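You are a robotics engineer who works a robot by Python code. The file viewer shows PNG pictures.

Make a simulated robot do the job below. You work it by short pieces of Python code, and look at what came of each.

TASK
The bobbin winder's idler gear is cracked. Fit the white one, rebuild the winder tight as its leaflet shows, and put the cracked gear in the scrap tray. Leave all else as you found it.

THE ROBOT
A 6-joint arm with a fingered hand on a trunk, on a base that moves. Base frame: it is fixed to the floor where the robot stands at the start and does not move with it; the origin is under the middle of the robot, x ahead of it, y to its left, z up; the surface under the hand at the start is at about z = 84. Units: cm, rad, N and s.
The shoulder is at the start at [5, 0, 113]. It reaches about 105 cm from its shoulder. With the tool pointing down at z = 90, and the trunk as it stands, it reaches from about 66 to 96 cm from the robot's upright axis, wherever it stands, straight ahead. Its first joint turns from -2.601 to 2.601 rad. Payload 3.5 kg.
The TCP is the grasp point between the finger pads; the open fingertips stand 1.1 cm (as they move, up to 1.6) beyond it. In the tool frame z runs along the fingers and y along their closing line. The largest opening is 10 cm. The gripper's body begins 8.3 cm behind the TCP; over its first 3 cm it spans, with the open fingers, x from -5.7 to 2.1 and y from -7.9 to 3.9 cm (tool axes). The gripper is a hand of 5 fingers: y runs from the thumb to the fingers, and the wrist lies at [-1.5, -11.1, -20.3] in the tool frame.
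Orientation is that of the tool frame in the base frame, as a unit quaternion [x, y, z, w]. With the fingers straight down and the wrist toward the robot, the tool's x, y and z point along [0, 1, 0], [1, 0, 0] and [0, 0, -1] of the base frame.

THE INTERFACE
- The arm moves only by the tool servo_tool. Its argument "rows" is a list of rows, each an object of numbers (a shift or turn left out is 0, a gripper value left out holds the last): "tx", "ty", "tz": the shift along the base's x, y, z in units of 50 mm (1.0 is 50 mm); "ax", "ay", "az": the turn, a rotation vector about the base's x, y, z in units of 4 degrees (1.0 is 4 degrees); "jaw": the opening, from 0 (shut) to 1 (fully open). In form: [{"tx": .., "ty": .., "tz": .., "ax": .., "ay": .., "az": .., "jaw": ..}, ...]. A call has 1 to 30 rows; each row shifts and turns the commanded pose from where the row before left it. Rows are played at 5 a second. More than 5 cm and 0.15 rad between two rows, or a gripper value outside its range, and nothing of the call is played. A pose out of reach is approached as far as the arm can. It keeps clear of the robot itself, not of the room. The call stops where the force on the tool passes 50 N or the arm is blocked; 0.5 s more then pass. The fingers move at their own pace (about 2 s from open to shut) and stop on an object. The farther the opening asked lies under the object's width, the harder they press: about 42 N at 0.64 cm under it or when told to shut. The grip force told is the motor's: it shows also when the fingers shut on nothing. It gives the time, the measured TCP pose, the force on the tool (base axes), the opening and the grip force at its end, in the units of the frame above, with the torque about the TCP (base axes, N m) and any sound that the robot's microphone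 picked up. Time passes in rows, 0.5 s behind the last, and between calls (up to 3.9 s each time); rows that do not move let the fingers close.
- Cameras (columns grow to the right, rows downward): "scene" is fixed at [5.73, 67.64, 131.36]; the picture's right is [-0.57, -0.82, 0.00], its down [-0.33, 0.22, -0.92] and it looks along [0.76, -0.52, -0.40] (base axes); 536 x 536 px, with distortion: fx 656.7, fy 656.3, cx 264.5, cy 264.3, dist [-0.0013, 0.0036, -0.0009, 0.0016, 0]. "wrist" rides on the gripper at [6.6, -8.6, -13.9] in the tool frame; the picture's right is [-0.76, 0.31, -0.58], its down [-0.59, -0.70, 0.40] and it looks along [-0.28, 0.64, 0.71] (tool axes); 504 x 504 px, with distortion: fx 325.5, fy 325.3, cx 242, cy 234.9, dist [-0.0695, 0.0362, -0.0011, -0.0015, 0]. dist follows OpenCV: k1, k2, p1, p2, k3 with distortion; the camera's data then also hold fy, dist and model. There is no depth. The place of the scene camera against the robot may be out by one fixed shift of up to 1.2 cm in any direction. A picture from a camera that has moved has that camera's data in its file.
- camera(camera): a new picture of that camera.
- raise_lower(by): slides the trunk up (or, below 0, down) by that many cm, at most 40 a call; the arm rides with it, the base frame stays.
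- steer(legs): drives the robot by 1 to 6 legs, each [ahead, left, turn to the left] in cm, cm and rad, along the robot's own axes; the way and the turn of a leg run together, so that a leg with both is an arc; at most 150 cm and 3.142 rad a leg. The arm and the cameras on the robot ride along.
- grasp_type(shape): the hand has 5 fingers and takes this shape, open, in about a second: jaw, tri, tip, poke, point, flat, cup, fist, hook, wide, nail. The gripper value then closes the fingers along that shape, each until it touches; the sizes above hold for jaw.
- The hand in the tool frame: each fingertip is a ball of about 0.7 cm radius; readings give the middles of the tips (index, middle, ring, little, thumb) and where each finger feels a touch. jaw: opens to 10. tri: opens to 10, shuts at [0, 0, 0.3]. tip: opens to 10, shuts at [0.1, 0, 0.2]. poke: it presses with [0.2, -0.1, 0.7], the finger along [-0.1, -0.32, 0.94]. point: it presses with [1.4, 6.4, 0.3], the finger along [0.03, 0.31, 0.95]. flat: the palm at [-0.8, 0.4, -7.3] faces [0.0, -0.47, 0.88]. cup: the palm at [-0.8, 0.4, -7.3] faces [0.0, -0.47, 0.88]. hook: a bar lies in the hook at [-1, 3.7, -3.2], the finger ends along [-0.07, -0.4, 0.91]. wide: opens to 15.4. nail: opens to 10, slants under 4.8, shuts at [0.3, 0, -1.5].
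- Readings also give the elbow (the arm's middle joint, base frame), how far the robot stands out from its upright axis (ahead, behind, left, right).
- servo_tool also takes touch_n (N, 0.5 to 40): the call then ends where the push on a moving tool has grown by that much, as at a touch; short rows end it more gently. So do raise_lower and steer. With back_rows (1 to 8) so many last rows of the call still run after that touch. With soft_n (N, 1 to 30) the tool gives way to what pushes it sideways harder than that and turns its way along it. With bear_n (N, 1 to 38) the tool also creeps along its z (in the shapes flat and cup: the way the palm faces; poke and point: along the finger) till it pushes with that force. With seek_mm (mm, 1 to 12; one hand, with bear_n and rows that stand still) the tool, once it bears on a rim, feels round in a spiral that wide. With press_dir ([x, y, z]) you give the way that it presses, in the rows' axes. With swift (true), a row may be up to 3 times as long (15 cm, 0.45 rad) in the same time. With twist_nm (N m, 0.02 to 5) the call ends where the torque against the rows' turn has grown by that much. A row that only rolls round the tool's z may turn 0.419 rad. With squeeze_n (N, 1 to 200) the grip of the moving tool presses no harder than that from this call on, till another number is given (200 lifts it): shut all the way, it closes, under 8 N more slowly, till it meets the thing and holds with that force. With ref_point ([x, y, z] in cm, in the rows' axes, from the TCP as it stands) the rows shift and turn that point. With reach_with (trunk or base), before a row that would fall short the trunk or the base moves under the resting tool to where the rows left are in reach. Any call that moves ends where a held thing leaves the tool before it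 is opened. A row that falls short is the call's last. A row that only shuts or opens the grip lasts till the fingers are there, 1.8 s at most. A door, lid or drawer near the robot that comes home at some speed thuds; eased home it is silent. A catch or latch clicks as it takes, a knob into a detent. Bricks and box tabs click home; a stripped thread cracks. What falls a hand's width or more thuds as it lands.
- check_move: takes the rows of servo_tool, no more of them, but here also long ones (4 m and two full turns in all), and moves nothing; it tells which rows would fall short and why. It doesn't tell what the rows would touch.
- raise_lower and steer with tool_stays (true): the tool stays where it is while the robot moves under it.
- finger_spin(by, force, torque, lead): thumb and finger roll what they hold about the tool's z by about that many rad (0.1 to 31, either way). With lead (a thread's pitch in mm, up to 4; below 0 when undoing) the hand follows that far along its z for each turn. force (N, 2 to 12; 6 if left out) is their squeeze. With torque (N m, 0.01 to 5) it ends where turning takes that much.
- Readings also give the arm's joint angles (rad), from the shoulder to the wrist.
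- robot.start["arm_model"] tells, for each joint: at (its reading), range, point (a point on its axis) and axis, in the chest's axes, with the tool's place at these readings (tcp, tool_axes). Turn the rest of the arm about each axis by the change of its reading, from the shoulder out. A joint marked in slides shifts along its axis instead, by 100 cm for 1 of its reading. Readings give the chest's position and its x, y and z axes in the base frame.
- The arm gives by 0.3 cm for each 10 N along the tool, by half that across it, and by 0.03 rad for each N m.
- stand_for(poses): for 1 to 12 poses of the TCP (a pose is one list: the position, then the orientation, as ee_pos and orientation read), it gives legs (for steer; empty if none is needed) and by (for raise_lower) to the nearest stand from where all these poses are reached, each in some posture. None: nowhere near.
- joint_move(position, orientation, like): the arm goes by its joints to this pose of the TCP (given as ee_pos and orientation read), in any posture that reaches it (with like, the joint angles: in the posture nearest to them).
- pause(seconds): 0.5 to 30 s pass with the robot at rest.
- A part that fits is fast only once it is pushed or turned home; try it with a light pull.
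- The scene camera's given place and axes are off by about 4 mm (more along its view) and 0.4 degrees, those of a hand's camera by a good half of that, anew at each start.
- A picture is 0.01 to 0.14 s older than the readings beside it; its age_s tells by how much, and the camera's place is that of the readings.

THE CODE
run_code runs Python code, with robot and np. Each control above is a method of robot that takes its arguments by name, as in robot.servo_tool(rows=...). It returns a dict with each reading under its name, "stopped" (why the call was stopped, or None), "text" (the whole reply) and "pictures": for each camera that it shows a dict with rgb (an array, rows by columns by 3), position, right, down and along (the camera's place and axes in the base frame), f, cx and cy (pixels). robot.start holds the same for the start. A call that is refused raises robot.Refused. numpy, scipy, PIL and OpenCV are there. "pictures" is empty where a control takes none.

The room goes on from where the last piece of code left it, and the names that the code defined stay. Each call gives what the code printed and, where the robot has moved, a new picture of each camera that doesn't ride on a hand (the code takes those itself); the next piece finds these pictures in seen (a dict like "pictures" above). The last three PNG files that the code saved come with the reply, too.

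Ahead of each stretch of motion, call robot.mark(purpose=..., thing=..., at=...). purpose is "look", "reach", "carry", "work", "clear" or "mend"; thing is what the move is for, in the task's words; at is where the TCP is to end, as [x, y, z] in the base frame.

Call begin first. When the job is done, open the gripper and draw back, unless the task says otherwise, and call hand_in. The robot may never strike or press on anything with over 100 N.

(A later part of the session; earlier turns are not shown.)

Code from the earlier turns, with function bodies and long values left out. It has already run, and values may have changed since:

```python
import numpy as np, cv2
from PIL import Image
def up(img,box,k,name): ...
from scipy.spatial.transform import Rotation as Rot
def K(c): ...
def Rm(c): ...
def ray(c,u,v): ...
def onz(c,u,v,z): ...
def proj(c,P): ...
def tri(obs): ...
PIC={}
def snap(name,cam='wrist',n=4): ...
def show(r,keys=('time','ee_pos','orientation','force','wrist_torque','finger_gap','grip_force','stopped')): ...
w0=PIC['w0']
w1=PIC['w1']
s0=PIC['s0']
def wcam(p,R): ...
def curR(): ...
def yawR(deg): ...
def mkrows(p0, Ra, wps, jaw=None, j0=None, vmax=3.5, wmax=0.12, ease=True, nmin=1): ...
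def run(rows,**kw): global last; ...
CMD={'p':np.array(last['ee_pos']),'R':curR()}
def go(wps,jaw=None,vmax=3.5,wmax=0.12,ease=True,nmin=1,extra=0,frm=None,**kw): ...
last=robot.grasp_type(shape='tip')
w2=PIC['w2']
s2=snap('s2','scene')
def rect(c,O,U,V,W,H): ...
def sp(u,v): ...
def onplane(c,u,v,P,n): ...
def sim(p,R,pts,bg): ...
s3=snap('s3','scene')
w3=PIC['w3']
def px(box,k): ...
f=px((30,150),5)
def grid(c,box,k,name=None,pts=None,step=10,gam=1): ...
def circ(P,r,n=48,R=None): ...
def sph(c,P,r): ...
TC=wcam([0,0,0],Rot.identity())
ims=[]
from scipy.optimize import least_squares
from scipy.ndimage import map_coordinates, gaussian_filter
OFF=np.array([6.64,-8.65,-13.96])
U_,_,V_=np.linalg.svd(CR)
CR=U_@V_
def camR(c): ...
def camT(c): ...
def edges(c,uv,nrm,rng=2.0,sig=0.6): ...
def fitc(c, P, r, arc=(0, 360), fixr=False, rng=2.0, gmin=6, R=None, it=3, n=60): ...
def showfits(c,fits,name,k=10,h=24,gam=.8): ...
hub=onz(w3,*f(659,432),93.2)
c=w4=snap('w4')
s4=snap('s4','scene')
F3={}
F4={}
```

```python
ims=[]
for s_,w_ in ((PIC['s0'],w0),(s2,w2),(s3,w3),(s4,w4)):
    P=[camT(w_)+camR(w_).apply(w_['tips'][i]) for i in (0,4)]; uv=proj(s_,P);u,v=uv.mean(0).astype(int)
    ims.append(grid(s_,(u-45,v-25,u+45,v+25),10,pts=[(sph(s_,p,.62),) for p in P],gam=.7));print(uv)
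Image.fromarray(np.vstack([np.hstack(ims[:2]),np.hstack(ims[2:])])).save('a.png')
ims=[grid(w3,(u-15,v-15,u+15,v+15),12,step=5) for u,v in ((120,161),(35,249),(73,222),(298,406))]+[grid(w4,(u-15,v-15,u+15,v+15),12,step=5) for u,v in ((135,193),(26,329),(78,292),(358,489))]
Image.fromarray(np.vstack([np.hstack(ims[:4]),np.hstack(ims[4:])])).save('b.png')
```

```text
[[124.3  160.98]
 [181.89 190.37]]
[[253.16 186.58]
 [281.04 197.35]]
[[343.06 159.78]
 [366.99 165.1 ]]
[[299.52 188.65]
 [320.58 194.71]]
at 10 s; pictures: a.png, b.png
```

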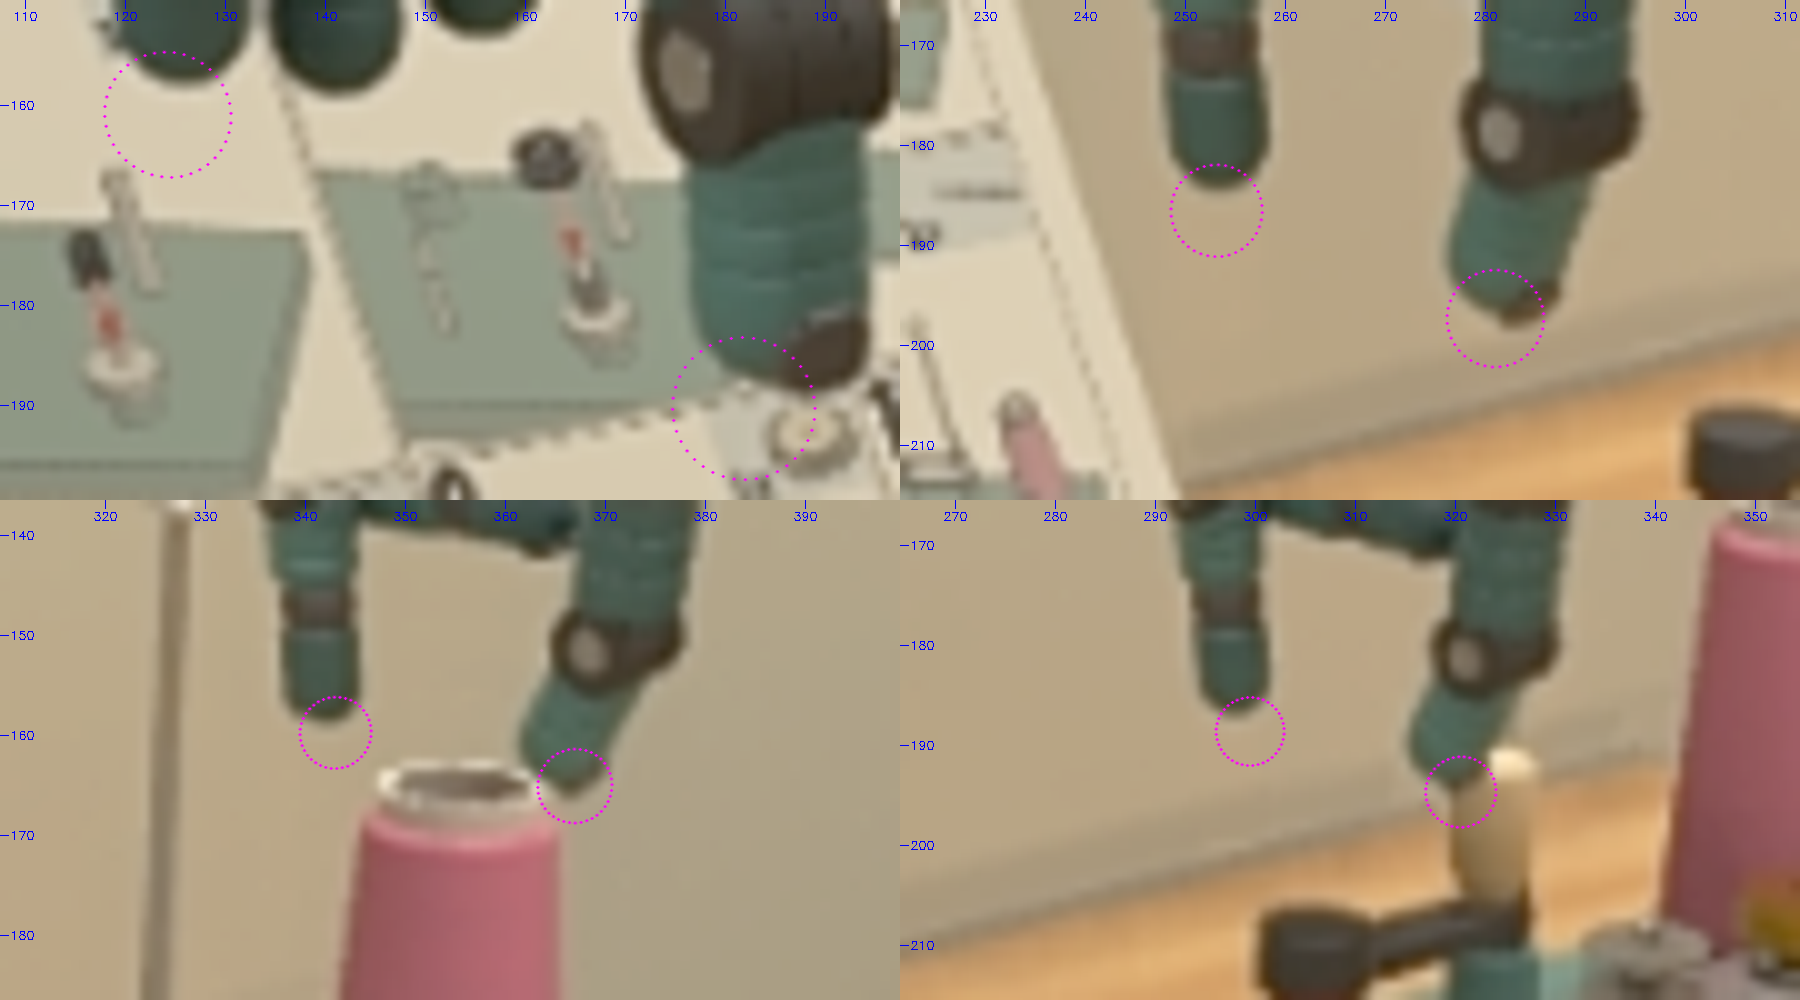

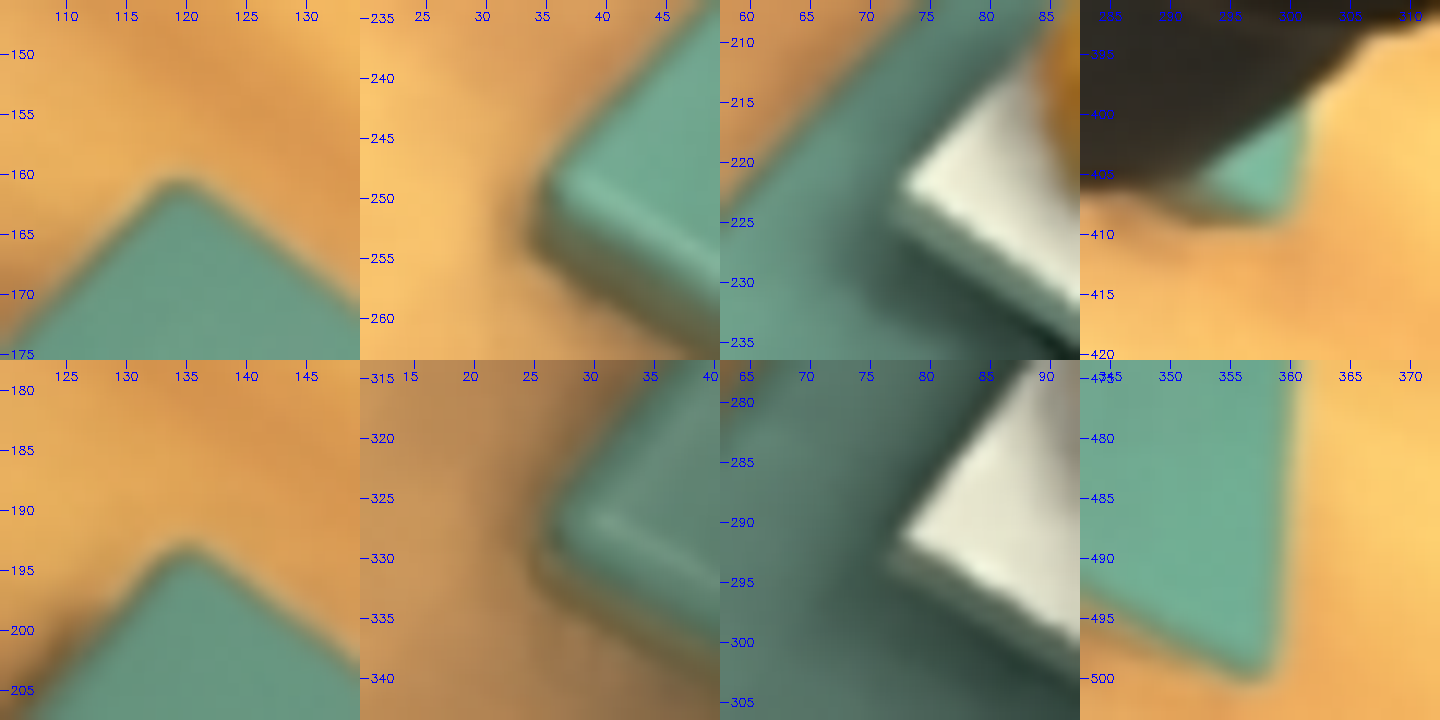

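```python
S0={k:np.array(s0[k]) if k in('position','right','down','along','dist') else s0[k] for k in s0 if k!='rgb'}
def fproj(C,R,c,P):
    X=(np.atleast_2d(P)-C)@R.T;x=X[:,0]/X[:,2];y=X[:,1]/X[:,2];k1,k2,p1,p2,k3=c['dist'];r2=x*x+y*y
    g=1+k1*r2+k2*r2*r2
    return np.c_[(x*g+2*p1*x*y+p2*(r2+2*x*x))*c['f']+c['cx'],(y*g+p1*(r2+2*y*y)+2*p2*x*y)*c['fy']+c['cy']]
OBS=[]  # (picture, point, u, v, sigma)
def ob(pic,**kw):
    for k,v in kw.items(): OBS.append((pic,k,v[0],v[1],v[2] if len(v)>2 else .5))
ob('w0',BL=(121.5,197,1),gear=(101,377,.7),block=(442,446,.7))
ob('w1',BL=(85.5,236.5,1),gear=(50,461,.7),block=(446,496,.7),red=(231,476,.7))
ob('w2',red=(74.3,451.5,.7),block=(426.3,489,.7),BR=(229.5,301,1),TR=(401.5,115,1))
ob('w3',nutL=(102.4,210.2,.3),hub=(161.77,236.06,.3),bob=(226.23,296.74,.3),nutR=(261.3,319.8,.7),knob=f(927,535),idler=f(812,668),bBL=(119.6,160.3),bFL=(35.3,248.8,.7),brFL=(72.5,222),bFR=(300.3,408.8,.8))
ob('w4',nutL=(118.2,275.2,.3),hub=(199.82,311.13,.3),nutR=(319.1,400.9,.3),bBL=(135.1,192.6),bFL=(26.2,329,.7),brFL=(77.4,291.3),bFR=(358,500.3,.7),tens=(378.2,449.7),brFR=(312.3,427.8))
ob('s',BL=(25,364,1),gear=(188.5,420.5,.7),red=(309,345,.7),block=(478,236,.7),BR=(270,282,1),TR=(214.5,111,1),nutL=sp(205,497),hub=sp(400,347),knob=sp(562,200),idler=sp(588,465),bob=sp(698,362),nutR=sp(845,312),bFL=sp(255,797),tens=sp(1097,235),bFR=sp(1312,450),brFL=sp(203,628),brFR=sp(938,400))
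TIPS=[('w0',0,125.9,151.1,.6),('w2',0,253.3,179.3,.5),('w3',0,341.5,154.7,.5),('w4',0,298,183,.5),('w0',4,186.5,180.3,1.5),('w2',4,281.5,191.5,1),('w3',4,365.8,160.8,1),('w4',4,319.5,189.7,1)]
# fingertips in the hand camera: (tool position, u, v)
WT=[(np.array([.55,5.55,-.06]),256.6,221.2),(np.array([-1.08,5.73,.39]),272.8,237.2),(np.array([-2.79,5.74,.02]),295.5,250.0),(np.array([.02,2.72,.41]),246.0,262.3),(np.array([.01,3.21,.45]),248.2,256.8)]
SAME=[('nutL','nutR'),('bBL','bFL'),('bFL','bFR'),('brFL','brFR'),('brFL','idler')]
PRI={}
CM={'w2':np.array([74.4,19.98,106.03]),'w3':np.array([88.4,-8.02,103.03]),'w4':np.array([hub[0],hub[1],97])}
def prior(n):
    c=PIC[n];L=[camT(c),c['tcp']]+([CM[n]] if n in CM else []);return np.mean(L,0),.11/np.sqrt(len(L))
PT={}
def BA(verbose=True):
    global SC,MT,POSE
    shots=sorted({o[0] for o in OBS if o[0]!='s'}|{t[0] for t in TIPS});pts=sorted({o[1] for o in OBS})
    for p in pts:
        if p not in PT:
            oo=[((S0 if o[0]=='s' else PIC[o[0]]),o[2],o[3]) for o in OBS if o[1]==p];PT[p]=tri(oo)[0] if len(oo)>1 else onz(*oo[0],88)
    si={n:i for i,n in enumerate(shots)};pi={n:i for i,n in enumerate(pts)};ns=len(shots)
    pr=[prior(n) for n in shots];Rp=[camR(PIC[n]) for n in shots];RS=Rm(S0)
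    grp={}
    for o in OBS: grp.setdefault(o[0],[]).append(o)
    def un(x):
        Cs=S0['position']+x[:3];Rs=Rot.from_rotvec(x[3:6]).as_matrix()@RS
        off=OFF+x[6:9];cr=Rot.from_rotvec(x[9:12]).as_matrix()@CR
        T=[pr[i][0]+x[12+6*i:15+6*i] for i in range(ns)];R=[(Rot.from_rotvec(x[15+6*i:18+6*i])*Rp[i]).as_matrix() for i in range(ns)]
        return Cs,Rs,off,cr,T,R,x[12+6*ns:].reshape(-1,3)
    def res(x,rep=False):
        Cs,Rs,off,cr,T,R,P=un(x);r=[x[:3]/.8,x[3:6]/.006,x[6:9]/.17,x[9:12]/.004]
        for i in range(ns): r+=[x[12+6*i:15+6*i]/pr[i][1],x[15+6*i:18+6*i]/.0012]
        for n,oo in grp.items():
            Q=P[[pi[o[1]] for o in oo]]
            uv=fproj(Cs,Rs,S0,Q) if n=='s' else fproj(T[si[n]]+R[si[n]]@off,cr@R[si[n]].T,w0,Q)
            e=uv-np.array([o[2:4] for o in oo]);r.append((e/np.array([o[4] for o in oo])[:,None]).ravel())
            if rep: print(n,{o[1]:e_.round(1).tolist() for o,e_ in zip(oo,e) if np.abs(e_).max()>1.5*o[4]})
        for n,k,u,v,sg in TIPS:
            e=fproj(Cs,Rs,S0,T[si[n]]+R[si[n]]@np.array(PIC[n]['tips'][k]))[0]-[u,v];r.append(e/sg)
            if rep: print('tip',n,k,e,end=';')
        for p,u,v in WT: r.append((fproj(off,cr,w0,p)[0]-[u,v])/1.0)
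        r.append(np.array([(P[pi[a],2]-P[pi[b],2])/.04 for a,b in SAME]))
        r.append(np.array([(P[pi[a],2]-z)/sg for a,(z,sg) in PRI.items()]))
        return np.concatenate(r)
    x0=np.r_[np.zeros(12+6*ns),np.concatenate([PT[p] for p in pts])]
    o=least_squares(res,x0,loss='soft_l1',f_scale=2,x_scale='jac');Cs,Rs,off,cr,T,R,P=un(o.x)
    sd=np.sqrt(np.diag(np.linalg.pinv(o.jac.T@o.jac)))
    SC=dict(S0,position=Cs,right=Rs[0],down=Rs[1],along=Rs[2]);MT=(off,cr);POSE={n:(T[i],Rot.from_matrix(R[i])) for n,i in si.items()}
    for p in pts: PT[p]=P[pi[p]]
    if verbose:
        res(o.x,True);print('\nscene',o.x[:3],o.x[3:6]*57.3,'mount',o.x[6:9],sd[6:9],o.x[9:12]*57.3)
        for n,i in si.items(): print(n,T[i],o.x[12+6*i:15+6*i])
        for p in pts: print(p,PT[p],sd[12+6*ns+3*pi[p]:][:3])
BA()
```

```text
w0 {}
w1 {}
w2 {}
w3 {}
w4 {}
s {}
tip w0 0 [0.33 0.05];tip w2 0 [0.04 0.64];tip w3 0 [0.27 0.37];tip w4 0 [0.18 0.47];tip w0 4 [-2.15 -0.88];tip w2 4 [-0.22 -1.09];tip w3 4 [-0.13 -0.5 ];tip w4 4 [-0.27 -0.27];
scene [-0.22  0.75 -0.79] [-0.   -0.37  0.24] mount [-0.11  0.14  0.25] [0.06 0.1  0.11] [-0.13  0.04  0.1 ]
w0 [ 61.33  42.04 114.75] [-0.   -0.03  0.01]
w1 [ 70.13  41.91 114.79] [ 0.08  0.03 -0.02]
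w2 [ 74.34  20.01 106.14] [-0.06 -0.02  0.02]
w3 [ 88.41  -8.13 102.97] [-0.02 -0.03 -0.  ]
w4 [94.93 -3.6  96.94] [ 0.02  0.04 -0.01]
BL [83.16 52.03 84.73] [0.3  0.13 0.33]
BR [87.27 10.14 84.07] [0.33 0.26 0.35]
TR [101.61  11.76 110.67] [1.36 0.65 0.35]
bBL [104.07   5.08  85.83] [0.15 0.1  0.13]
bFL [90.3   3.71 85.83] [0.11 0.09 0.13]
bFR [ 93.47 -28.87  85.82] [0.14 0.18 0.13]
block [ 78.12 -31.68  86.34] [0.28 0.48 0.27]
bob [ 96.34 -12.54  90.1 ] [0.14 0.1  0.16]
brFL [93.27  2.87 88.36] [0.11 0.08 0.12]
brFR [ 95.42 -18.88  88.36] [0.12 0.14 0.12]
gear [60.11 40.53 85.22] [0.14 0.12 0.23]
hub [95.51 -3.71 92.34] [0.11 0.07 0.13]
idler [96.1  -9.26 88.38] [0.13 0.1  0.12]
knob [95.92 -8.19 94.56] [0.14 0.09 0.15]
nutL [94.99  1.6  90.26] [0.11 0.08 0.12]
nutR [ 96.79 -17.14  90.26] [0.12 0.12 0.12]
red [65.74 18.81 85.13] [0.13 0.13 0.19]
tens [ 96.18 -24.13  90.99] [0.15 0.23 0.17]
at 10 s; pictures: none, as the robot has not moved
```

```python
def cam(n,T=None,R=None):
    c=dict(PIC[n])
    if T is None: T,R=POSE[n] if n in POSE else (prior(n)[0],camR(PIC[n]))
    M=MT[1]@R.as_matrix().T;c.update(position=T+R.apply(MT[0]),right=M[0],down=M[1],along=M[2],T=T,R=R);return c
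def toolcam(n): return cam(n,np.zeros(3),Rot.identity())
def scam(n): return dict(SC,rgb=PIC[n]['rgb'])
def shot(n):
    snap(n);CM[n]=CMD['p'].copy();c=cam(n);print(n,'cmd',CM[n],'cam',camT(PIC[n]),'tcp',PIC[n]['tcp'],'tips',PIC[n]['tips'][0],PIC[n]['tips'][4]);return c
RW=yawR(5.5)
go([((95.51,-3.74,95.5),RW),((95.51,-3.74,92.05),RW)],jaw=0.36,vmax=1.2,touch_n=4)
c=shot('w5');grid(c,(130,220,290,380),7,'w2.png',pts=[(proj(c,circ(PT['hub'],1.1)),),(proj(c,PT['nutL']),)])
snap('s5','scene');grid(scam('s5'),(270,160,370,250),10,'c.png')
```

```text
{'time': 12.3, 'ee_pos': [95.37, -3.82, 92.17], 'orientation': [0.672, 0.741, 0.0, -0.001], 'force': [0.5, 0.1, -0.2], 'wrist_torque': [0.0, 0.03, 0.01], 'finger_gap': 3.33, 'grip_force': 0.0, 'stopped': None}
w5 cmd [95.51 -3.74 92.05] cam [95.5  -3.86 92.04] tcp [95.37 -3.82 92.17] tips [-0.03, 2.52, 0.39] [-0.05, -2.68, 0.27]
at 12 s; pictures: scene, w2.png, c.png
```

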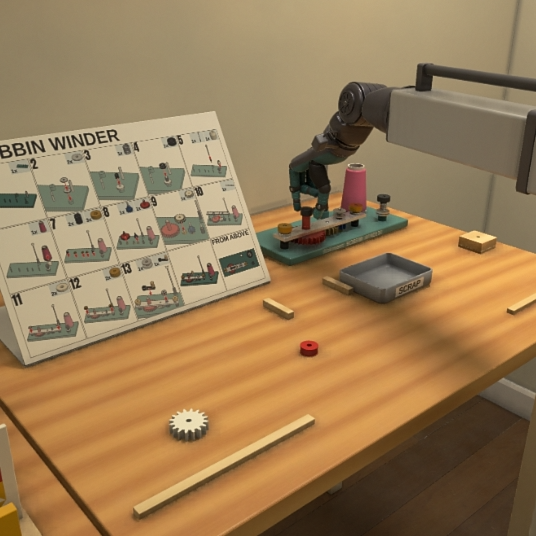

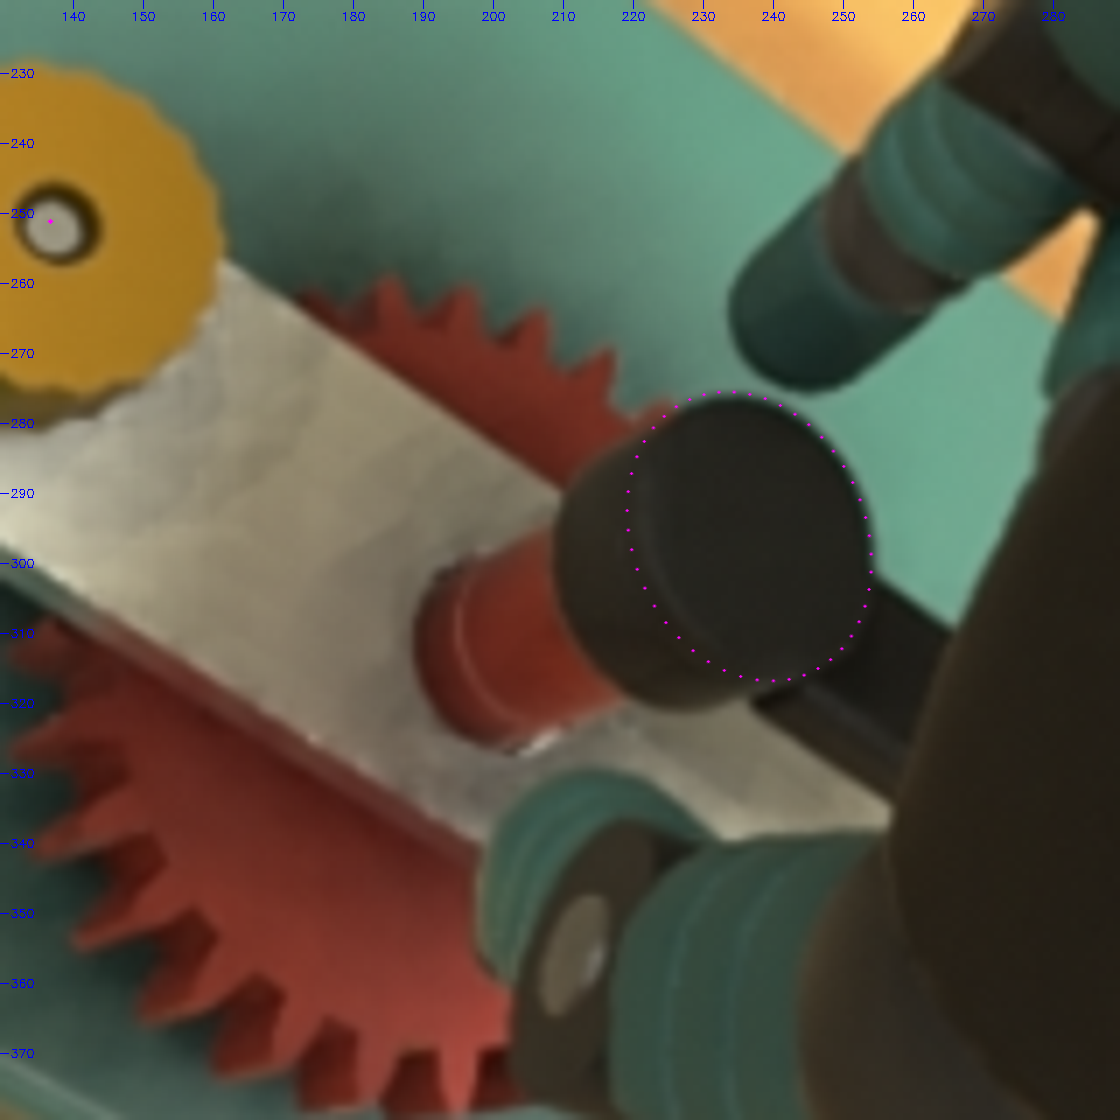

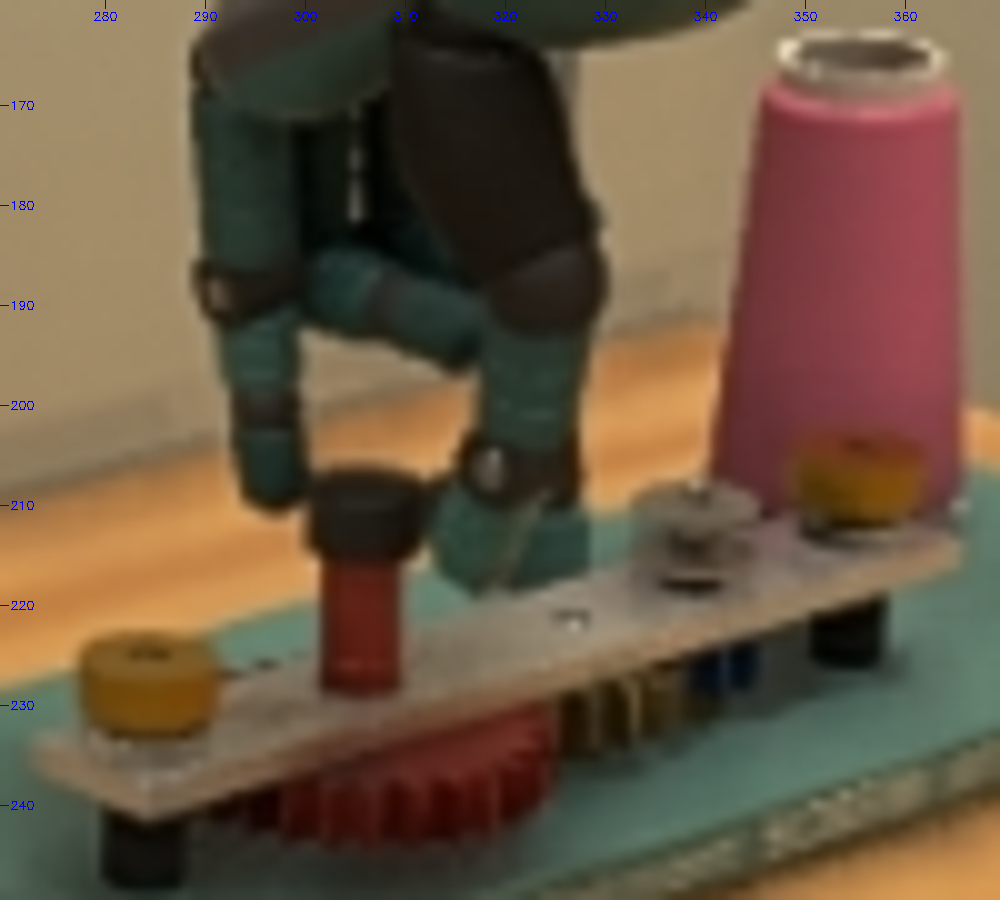

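```python
def intool(c,P): return c['R'].inv().apply(np.array(P)-c['T'])
c=cam('w5');Fh=fitc(c,PT['hub'],1.1,arc=(230,410));Fn=fitc(c,PT['nutL'],.33,rng=1.5);print(intool(c,Fh['P']),Fh['r'],Fn['P'],Fn['r'])
ob('w5',hub=(*Fh['uv'],.3),nutL=(*Fn['uv'],.3))
robot.mark(purpose='reach',thing='crank of the bobbin winder',at=CMD['p'].tolist())
r=run([{'jaw':0.0}],squeeze_n=12);print(r['text'])
c=shot('w6');grid(c,(130,220,290,380),7,'w2.png',pts=[(proj(c,circ(PT['hub'],1.1)),),(proj(c,PT['nutL']),)])
```

```text
[ 0.05  0.06 -0.25] 1.1018428008066963 [95.01  1.55 90.26] 0.33225951391579966
time: 13.6
ee_pos: [95.35, -3.77, 92.16]
orientation: [0.672, 0.741, 0.0, -0.001]
force: [-0.5, -0.3, 0.7]
mean force: [-0.33, 0.08, 0.16]
wrist_torque: [0.02, 0.0, -0.01]
finger_gap: 1.99
grip_force: 6.7
shape: tip
fingertips: [[-0.09, 1.79, 0.46], [-0.9, -1.23, -3.29], [-2.34, -1.73, -3.99], [-3.3, -1.62, -4.94], [-0.01, -1.43, 0.28]]
touch: [[-0.11, 1.42, 0.32], -, -, -, [-0.13, -0.83, 0.32]]
joint angles: [0.089, 1.564, 0.0, 0.23, 0.138, -0.932, -0.23]
elbow: [74.91, -5.5, 112.46]
joints allow a turn about the tool's z of: [1.745, -1.222]
trunk travel left (down, up): [-62.5, 8.5]
robot x, y, heading: [8.87, 0.08, -0.0]
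stands out: [90.9, 31.6, 31.0, 31.0]
chest position: [8.75, 0.11, 112.97]
chest axes: [[1.0, -0.0001, 0.0003], [0.0001, 1.0, -0.0005], [-0.0003, 0.0005, 1.0]]
w6 cmd [95.51 -3.74 92.05] cam [95.48 -3.77 92.08] tcp [95.35 -3.77 92.16] tips [-0.09, 1.79, 0.46] [-0.01, -1.43, 0.28]
at 14 s; pictures: scene, w2.png
```

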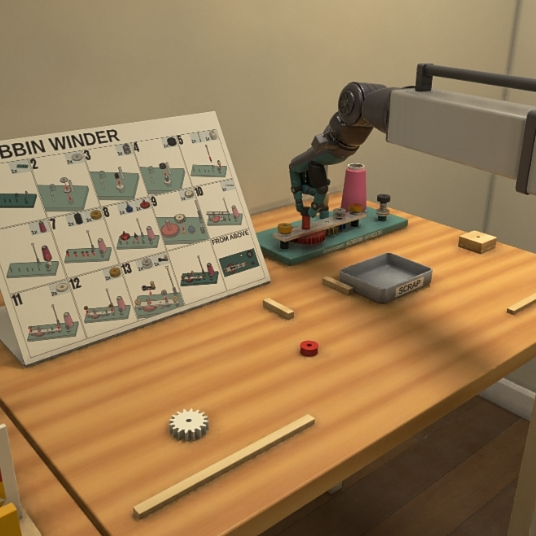

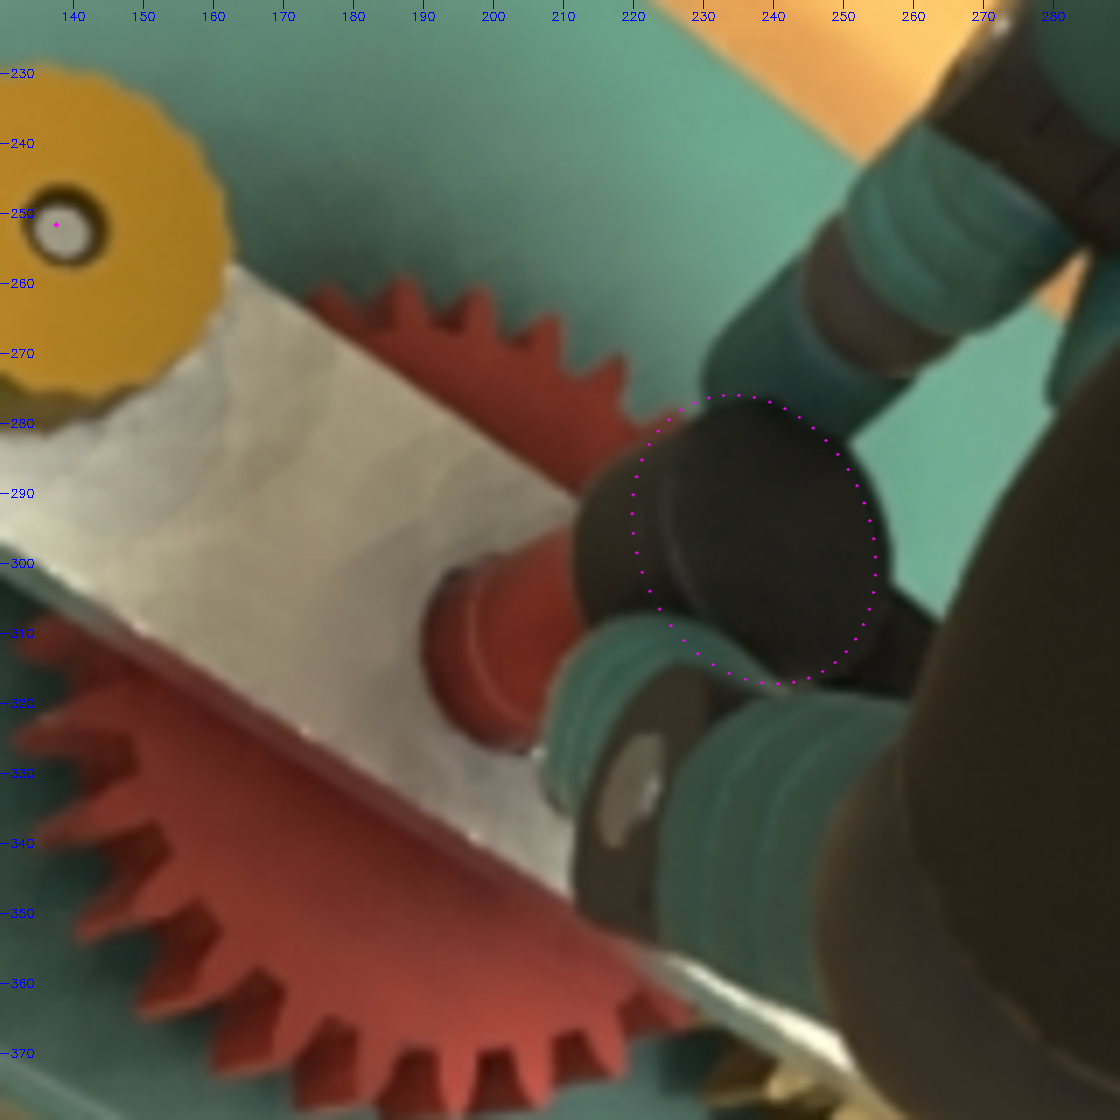

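```python
P_CRANK=CMD['p'].copy()
robot.mark(purpose='work',thing='crank of the bobbin winder',at=(P_CRANK+[0,0,2.6]).tolist())
r=go([(P_CRANK+[0,0,2.6],RW)],vmax=.4,touch_n=10);print(r['text'])
c=shot('w7');grid(c,(130,220,290,380),7,'w2.png',pts=[(proj(c,PT['nutL']),)])
snap('s7','scene');grid(scam('s7'),(270,160,370,250),10,'c.png')
```

```text
{'time': 15.4, 'ee_pos': [95.53, -3.79, 93.54], 'orientation': [0.672, 0.741, 0.0, -0.001], 'force': [0.7, -0.2, 0.0], 'wrist_torque': [-0.04, 0.01, 0.04], 'finger_gap': 0.73, 'grip_force': 0.0, 'stopped': 'stopped in row 6: the held thing left the tool; the commanded pose is now the measured one'}
time: 15.4
ee_pos: [95.53, -3.79, 93.54]
orientation: [0.672, 0.741, 0.0, -0.001]
force: [0.7, -0.2, 0.0]
wrist_torque: [-0.04, 0.01, 0.04]
finger_gap: 0.73
grip_force: 0.0
shape: tip
fingertips: [[0.24, 0.69, 0.17], [-0.75, -1.22, -3.26], [-2.34, -1.73, -3.99], [-3.3, -1.62, -4.94], [-0.06, -1.1, 0.21]]
joint angles: [0.091, 1.583, 0.0, 0.23, 0.136, -0.953, -0.229]
elbow: [74.58, -5.69, 113.59]
joints allow a turn about the tool's z of: [1.745, -1.222]
trunk travel left (down, up): [-62.5, 8.5]
robot x, y, heading: [8.87, 0.08, -0.0]
stands out: [91.0, 31.6, 31.0, 31.0]
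chest position: [8.75, 0.11, 112.97]
chest axes: [[1.0, -0.0001, 0.0003], [0.0001, 1.0, -0.0005], [-0.0003, 0.0005, 1.0]]
stopped in row 6: the held thing left the tool; the commanded pose is now the measured one
w7 cmd [95.53 -3.79 93.54] cam [95.45 -3.89 93.61] tcp [95.53 -3.79 93.54] tips [0.24, 0.69, 0.17] [-0.06, -1.1, 0.21]
at 16 s; pictures: scene, w2.png, c.png
```

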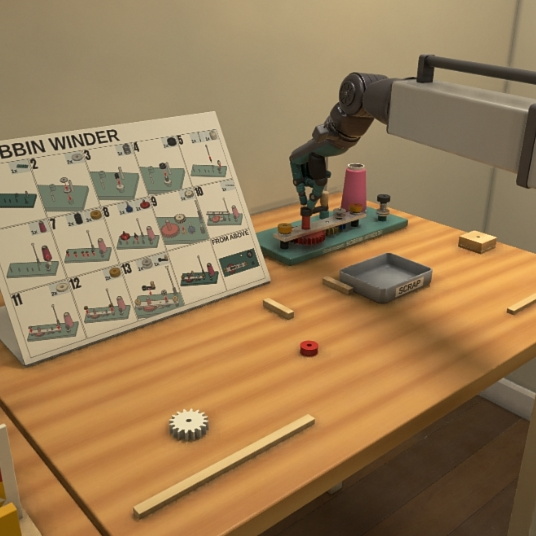

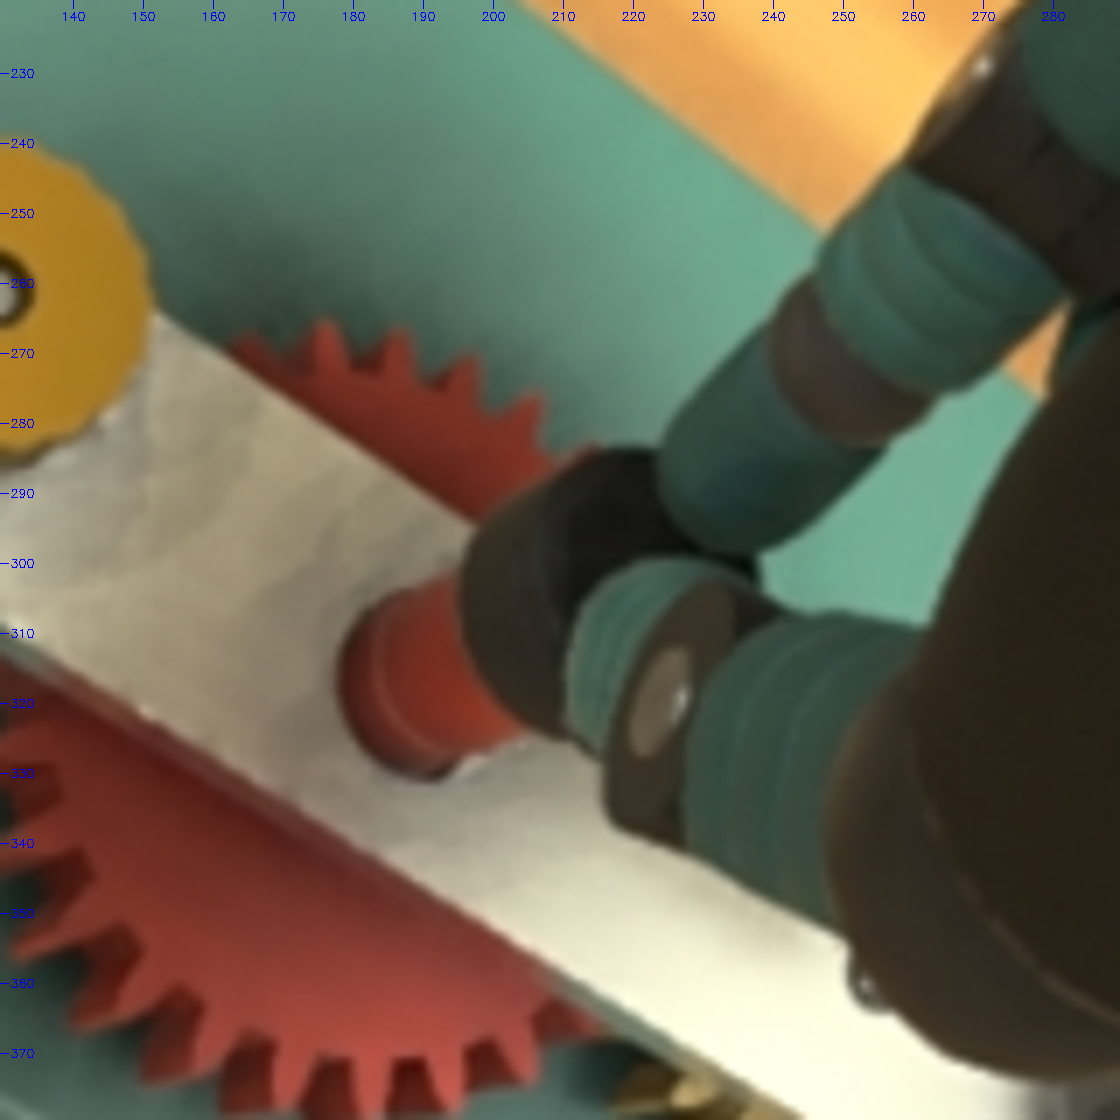

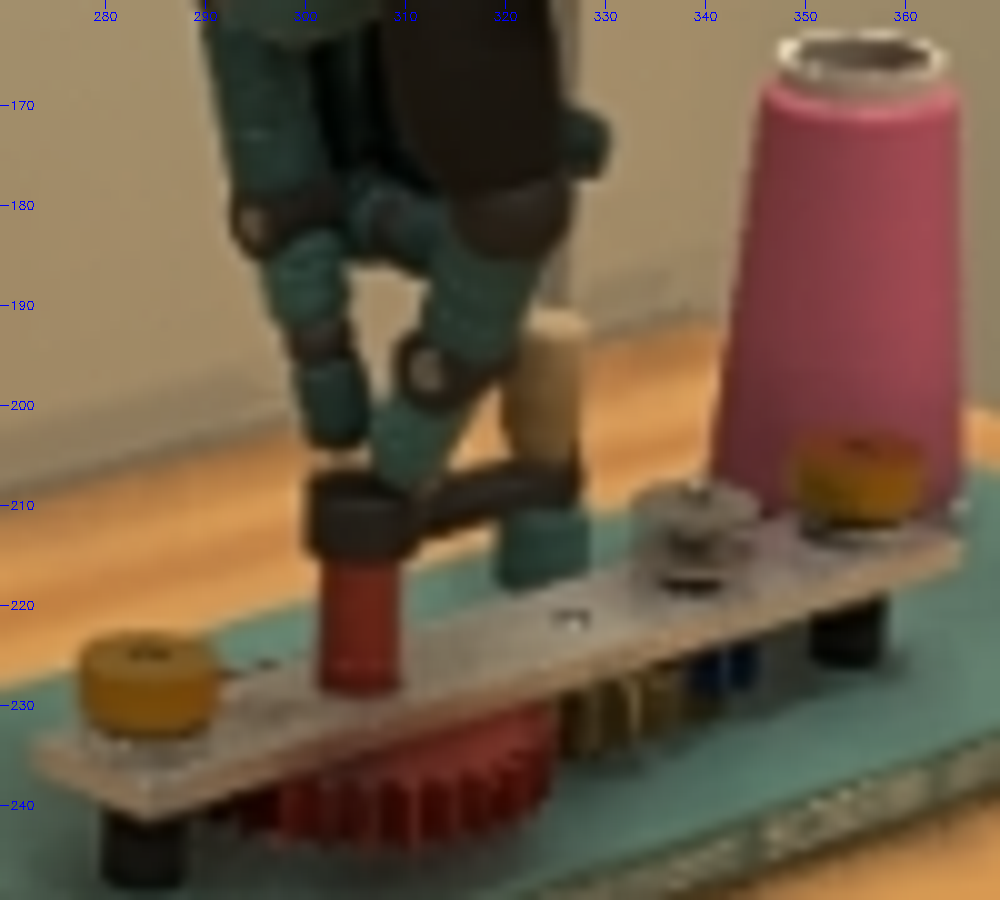

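```python
robot.mark(purpose='mend',thing='crank of the bobbin winder',at=[95.6,-3.78,91.8])
r=run([{'jaw':0.34}]);show(r)
r=go([((95.6,-3.78,91.8),RW)],vmax=.8,touch_n=4)
r=run([{'jaw':0.0},{},{},{}],squeeze_n=30);print(r['text'])
c=shot('w8');grid(c,(130,220,290,380),7,'w2.png',pts=[(proj(c,circ(PT['hub'],1.1)),),(proj(c,PT['nutL']),)])
snap('s8','scene');grid(scam('s8'),(270,160,370,250),10,'c.png')
```

```text
{'time': 16.5, 'ee_pos': [95.53, -3.78, 93.54], 'orientation': [0.672, 0.741, 0.0, -0.001], 'force': [0.3, 1.0, -1.0], 'wrist_torque': [-0.01, -0.02, 0.0], 'finger_gap': 3.3, 'grip_force': 0.1, 'stopped': None}
{'time': 17.9, 'ee_pos': [95.46, -3.88, 91.81], 'orientation': [0.672, 0.741, 0.0, -0.001], 'force': [0.8, -0.6, -0.2], 'wrist_torque': [0.0, -0.02, 0.02], 'finger_gap': 3.33, 'grip_force': 0.1, 'stopped': None}
time: 20.0
ee_pos: [95.52, -3.99, 91.8]
orientation: [0.672, 0.74, 0.0, -0.001]
force: [0.9, -3.0, -0.3]
mean force: [0.68, -1.41, -0.08]
wrist_torque: [-0.01, -0.07, -0.03]
finger_gap: 1.84
grip_force: 30.2
shape: tip
fingertips: [[0.13, 1.51, 0.26], [-0.86, -1.58, -4.57], [-2.28, -2.01, -5.39], [-3.25, -1.81, -6.14], [0.02, -1.36, 0.2]]
touch: [[0.14, 1.18, 0.36], -, -, -, [0.15, -0.96, 0.25]]
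joint angles: [0.093, 1.559, 0.0, 0.23, 0.138, -0.927, -0.234]
elbow: [74.89, -5.93, 112.2]
joints allow a turn about the tool's z of: [1.745, -1.222]
trunk travel left (down, up): [-62.5, 8.5]
robot x, y, heading: [8.87, 0.08, -0.0]
stands out: [91.0, 31.6, 31.0, 31.0]
chest position: [8.76, 0.08, 112.97]
chest axes: [[1.0, -0.0001, 0.0001], [0.0001, 1.0, -0.0002], [-0.0001, 0.0002, 1.0]]
w8 cmd [95.6  -3.78 91.8 ] cam [95.51 -3.92 91.78] tcp [95.52 -3.99 91.8 ] tips [0.13, 1.51, 0.26] [0.02, -1.36, 0.2]
at 20 s; pictures: scene, w2.png, c.png
```

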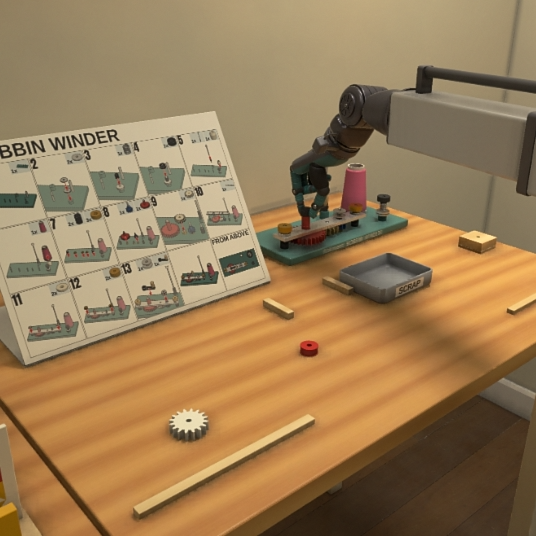

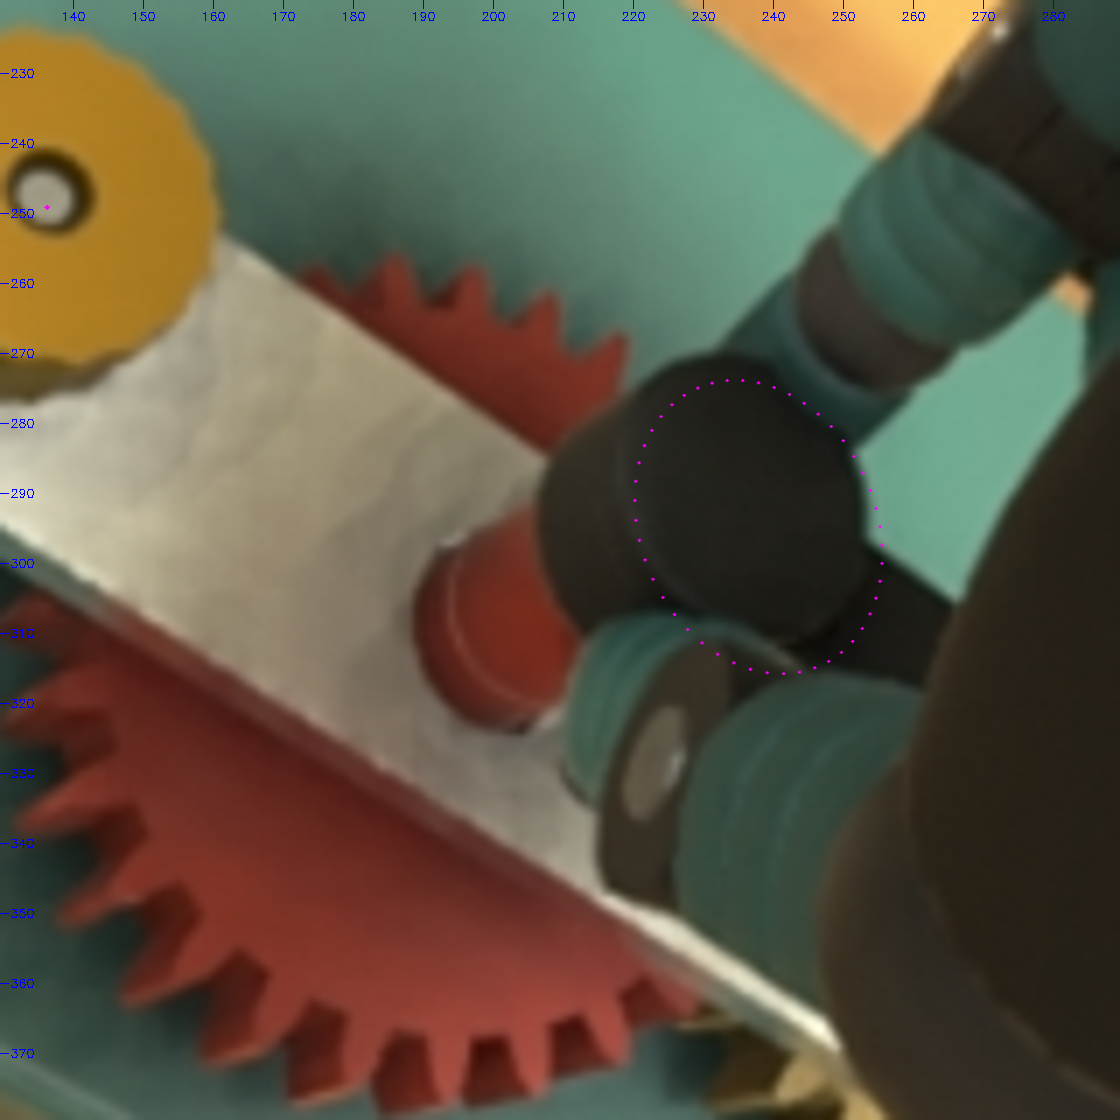

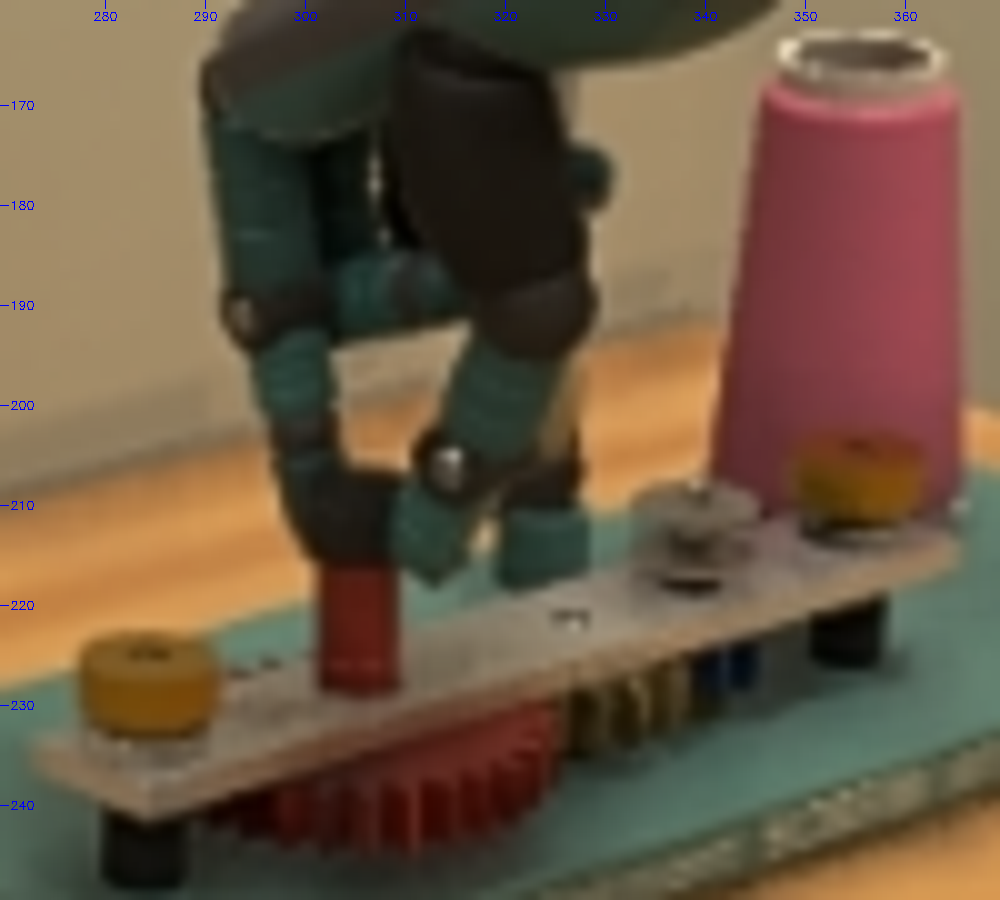

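```python
P_CRANK=CMD['p'].copy()
robot.mark(purpose='work',thing='crank of the bobbin winder',at=(P_CRANK+[0,0.05,2.4]).tolist())
r=go([(P_CRANK+[0,0.05,0.3],RW),(P_CRANK+[0,0.05,2.4],RW)],vmax=.25,touch_n=20);print(r['text'])
c=shot('w9');grid(c,(130,220,290,380),7,'w2.png',pts=[(proj(c,PT['nutL']),)])
snap('s9','scene');grid(scam('s9'),(270,160,370,250),10,'c.png')
```

```text
{'time': 22.5, 'ee_pos': [95.31, -3.71, 94.16], 'orientation': [0.672, 0.741, 0.0, -0.001], 'force': [0.2, -0.2, -0.2], 'wrist_torque': [-0.02, 0.01, -0.02], 'finger_gap': 0.86, 'grip_force': 14.0, 'stopped': None}
time: 22.5
ee_pos: [95.31, -3.71, 94.16]
orientation: [0.672, 0.741, 0.0, -0.001]
force: [0.2, -0.2, -0.2]
wrist_torque: [-0.02, 0.01, -0.02]
finger_gap: 0.86
grip_force: 14.0
shape: tip
fingertips: [[0.13, 0.97, 0.2], [-0.82, -1.61, -4.99], [-2.34, -1.92, -5.55], [-3.21, -1.76, -6.31], [0.4, -0.94, 0.11]]
touch: [[0.32, 0.8, 0.21], -, -, -, [0.4, -0.66, 0.23]]
joint angles: [0.089, 1.592, 0.0, 0.23, 0.136, -0.962, -0.227]
elbow: [74.26, -5.79, 114.25]
joints allow a turn about the tool's z of: [1.745, -1.222]
trunk travel left (down, up): [-62.5, 8.5]
robot x, y, heading: [8.87, 0.08, -0.0]
stands out: [90.9, 31.6, 31.0, 31.0]
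chest position: [8.75, 0.11, 112.97]
chest axes: [[1.0, -0.0001, 0.0003], [0.0001, 1.0, -0.0005], [-0.0003, 0.0005, 1.0]]
heard: pop
w9 cmd [95.6  -3.73 94.2 ] cam [95.49 -3.7  94.25] tcp [95.31 -3.71 94.16] tips [0.13, 0.97, 0.2] [0.4, -0.94, 0.11]
at 23 s; pictures: scene, w2.png, c.png
```

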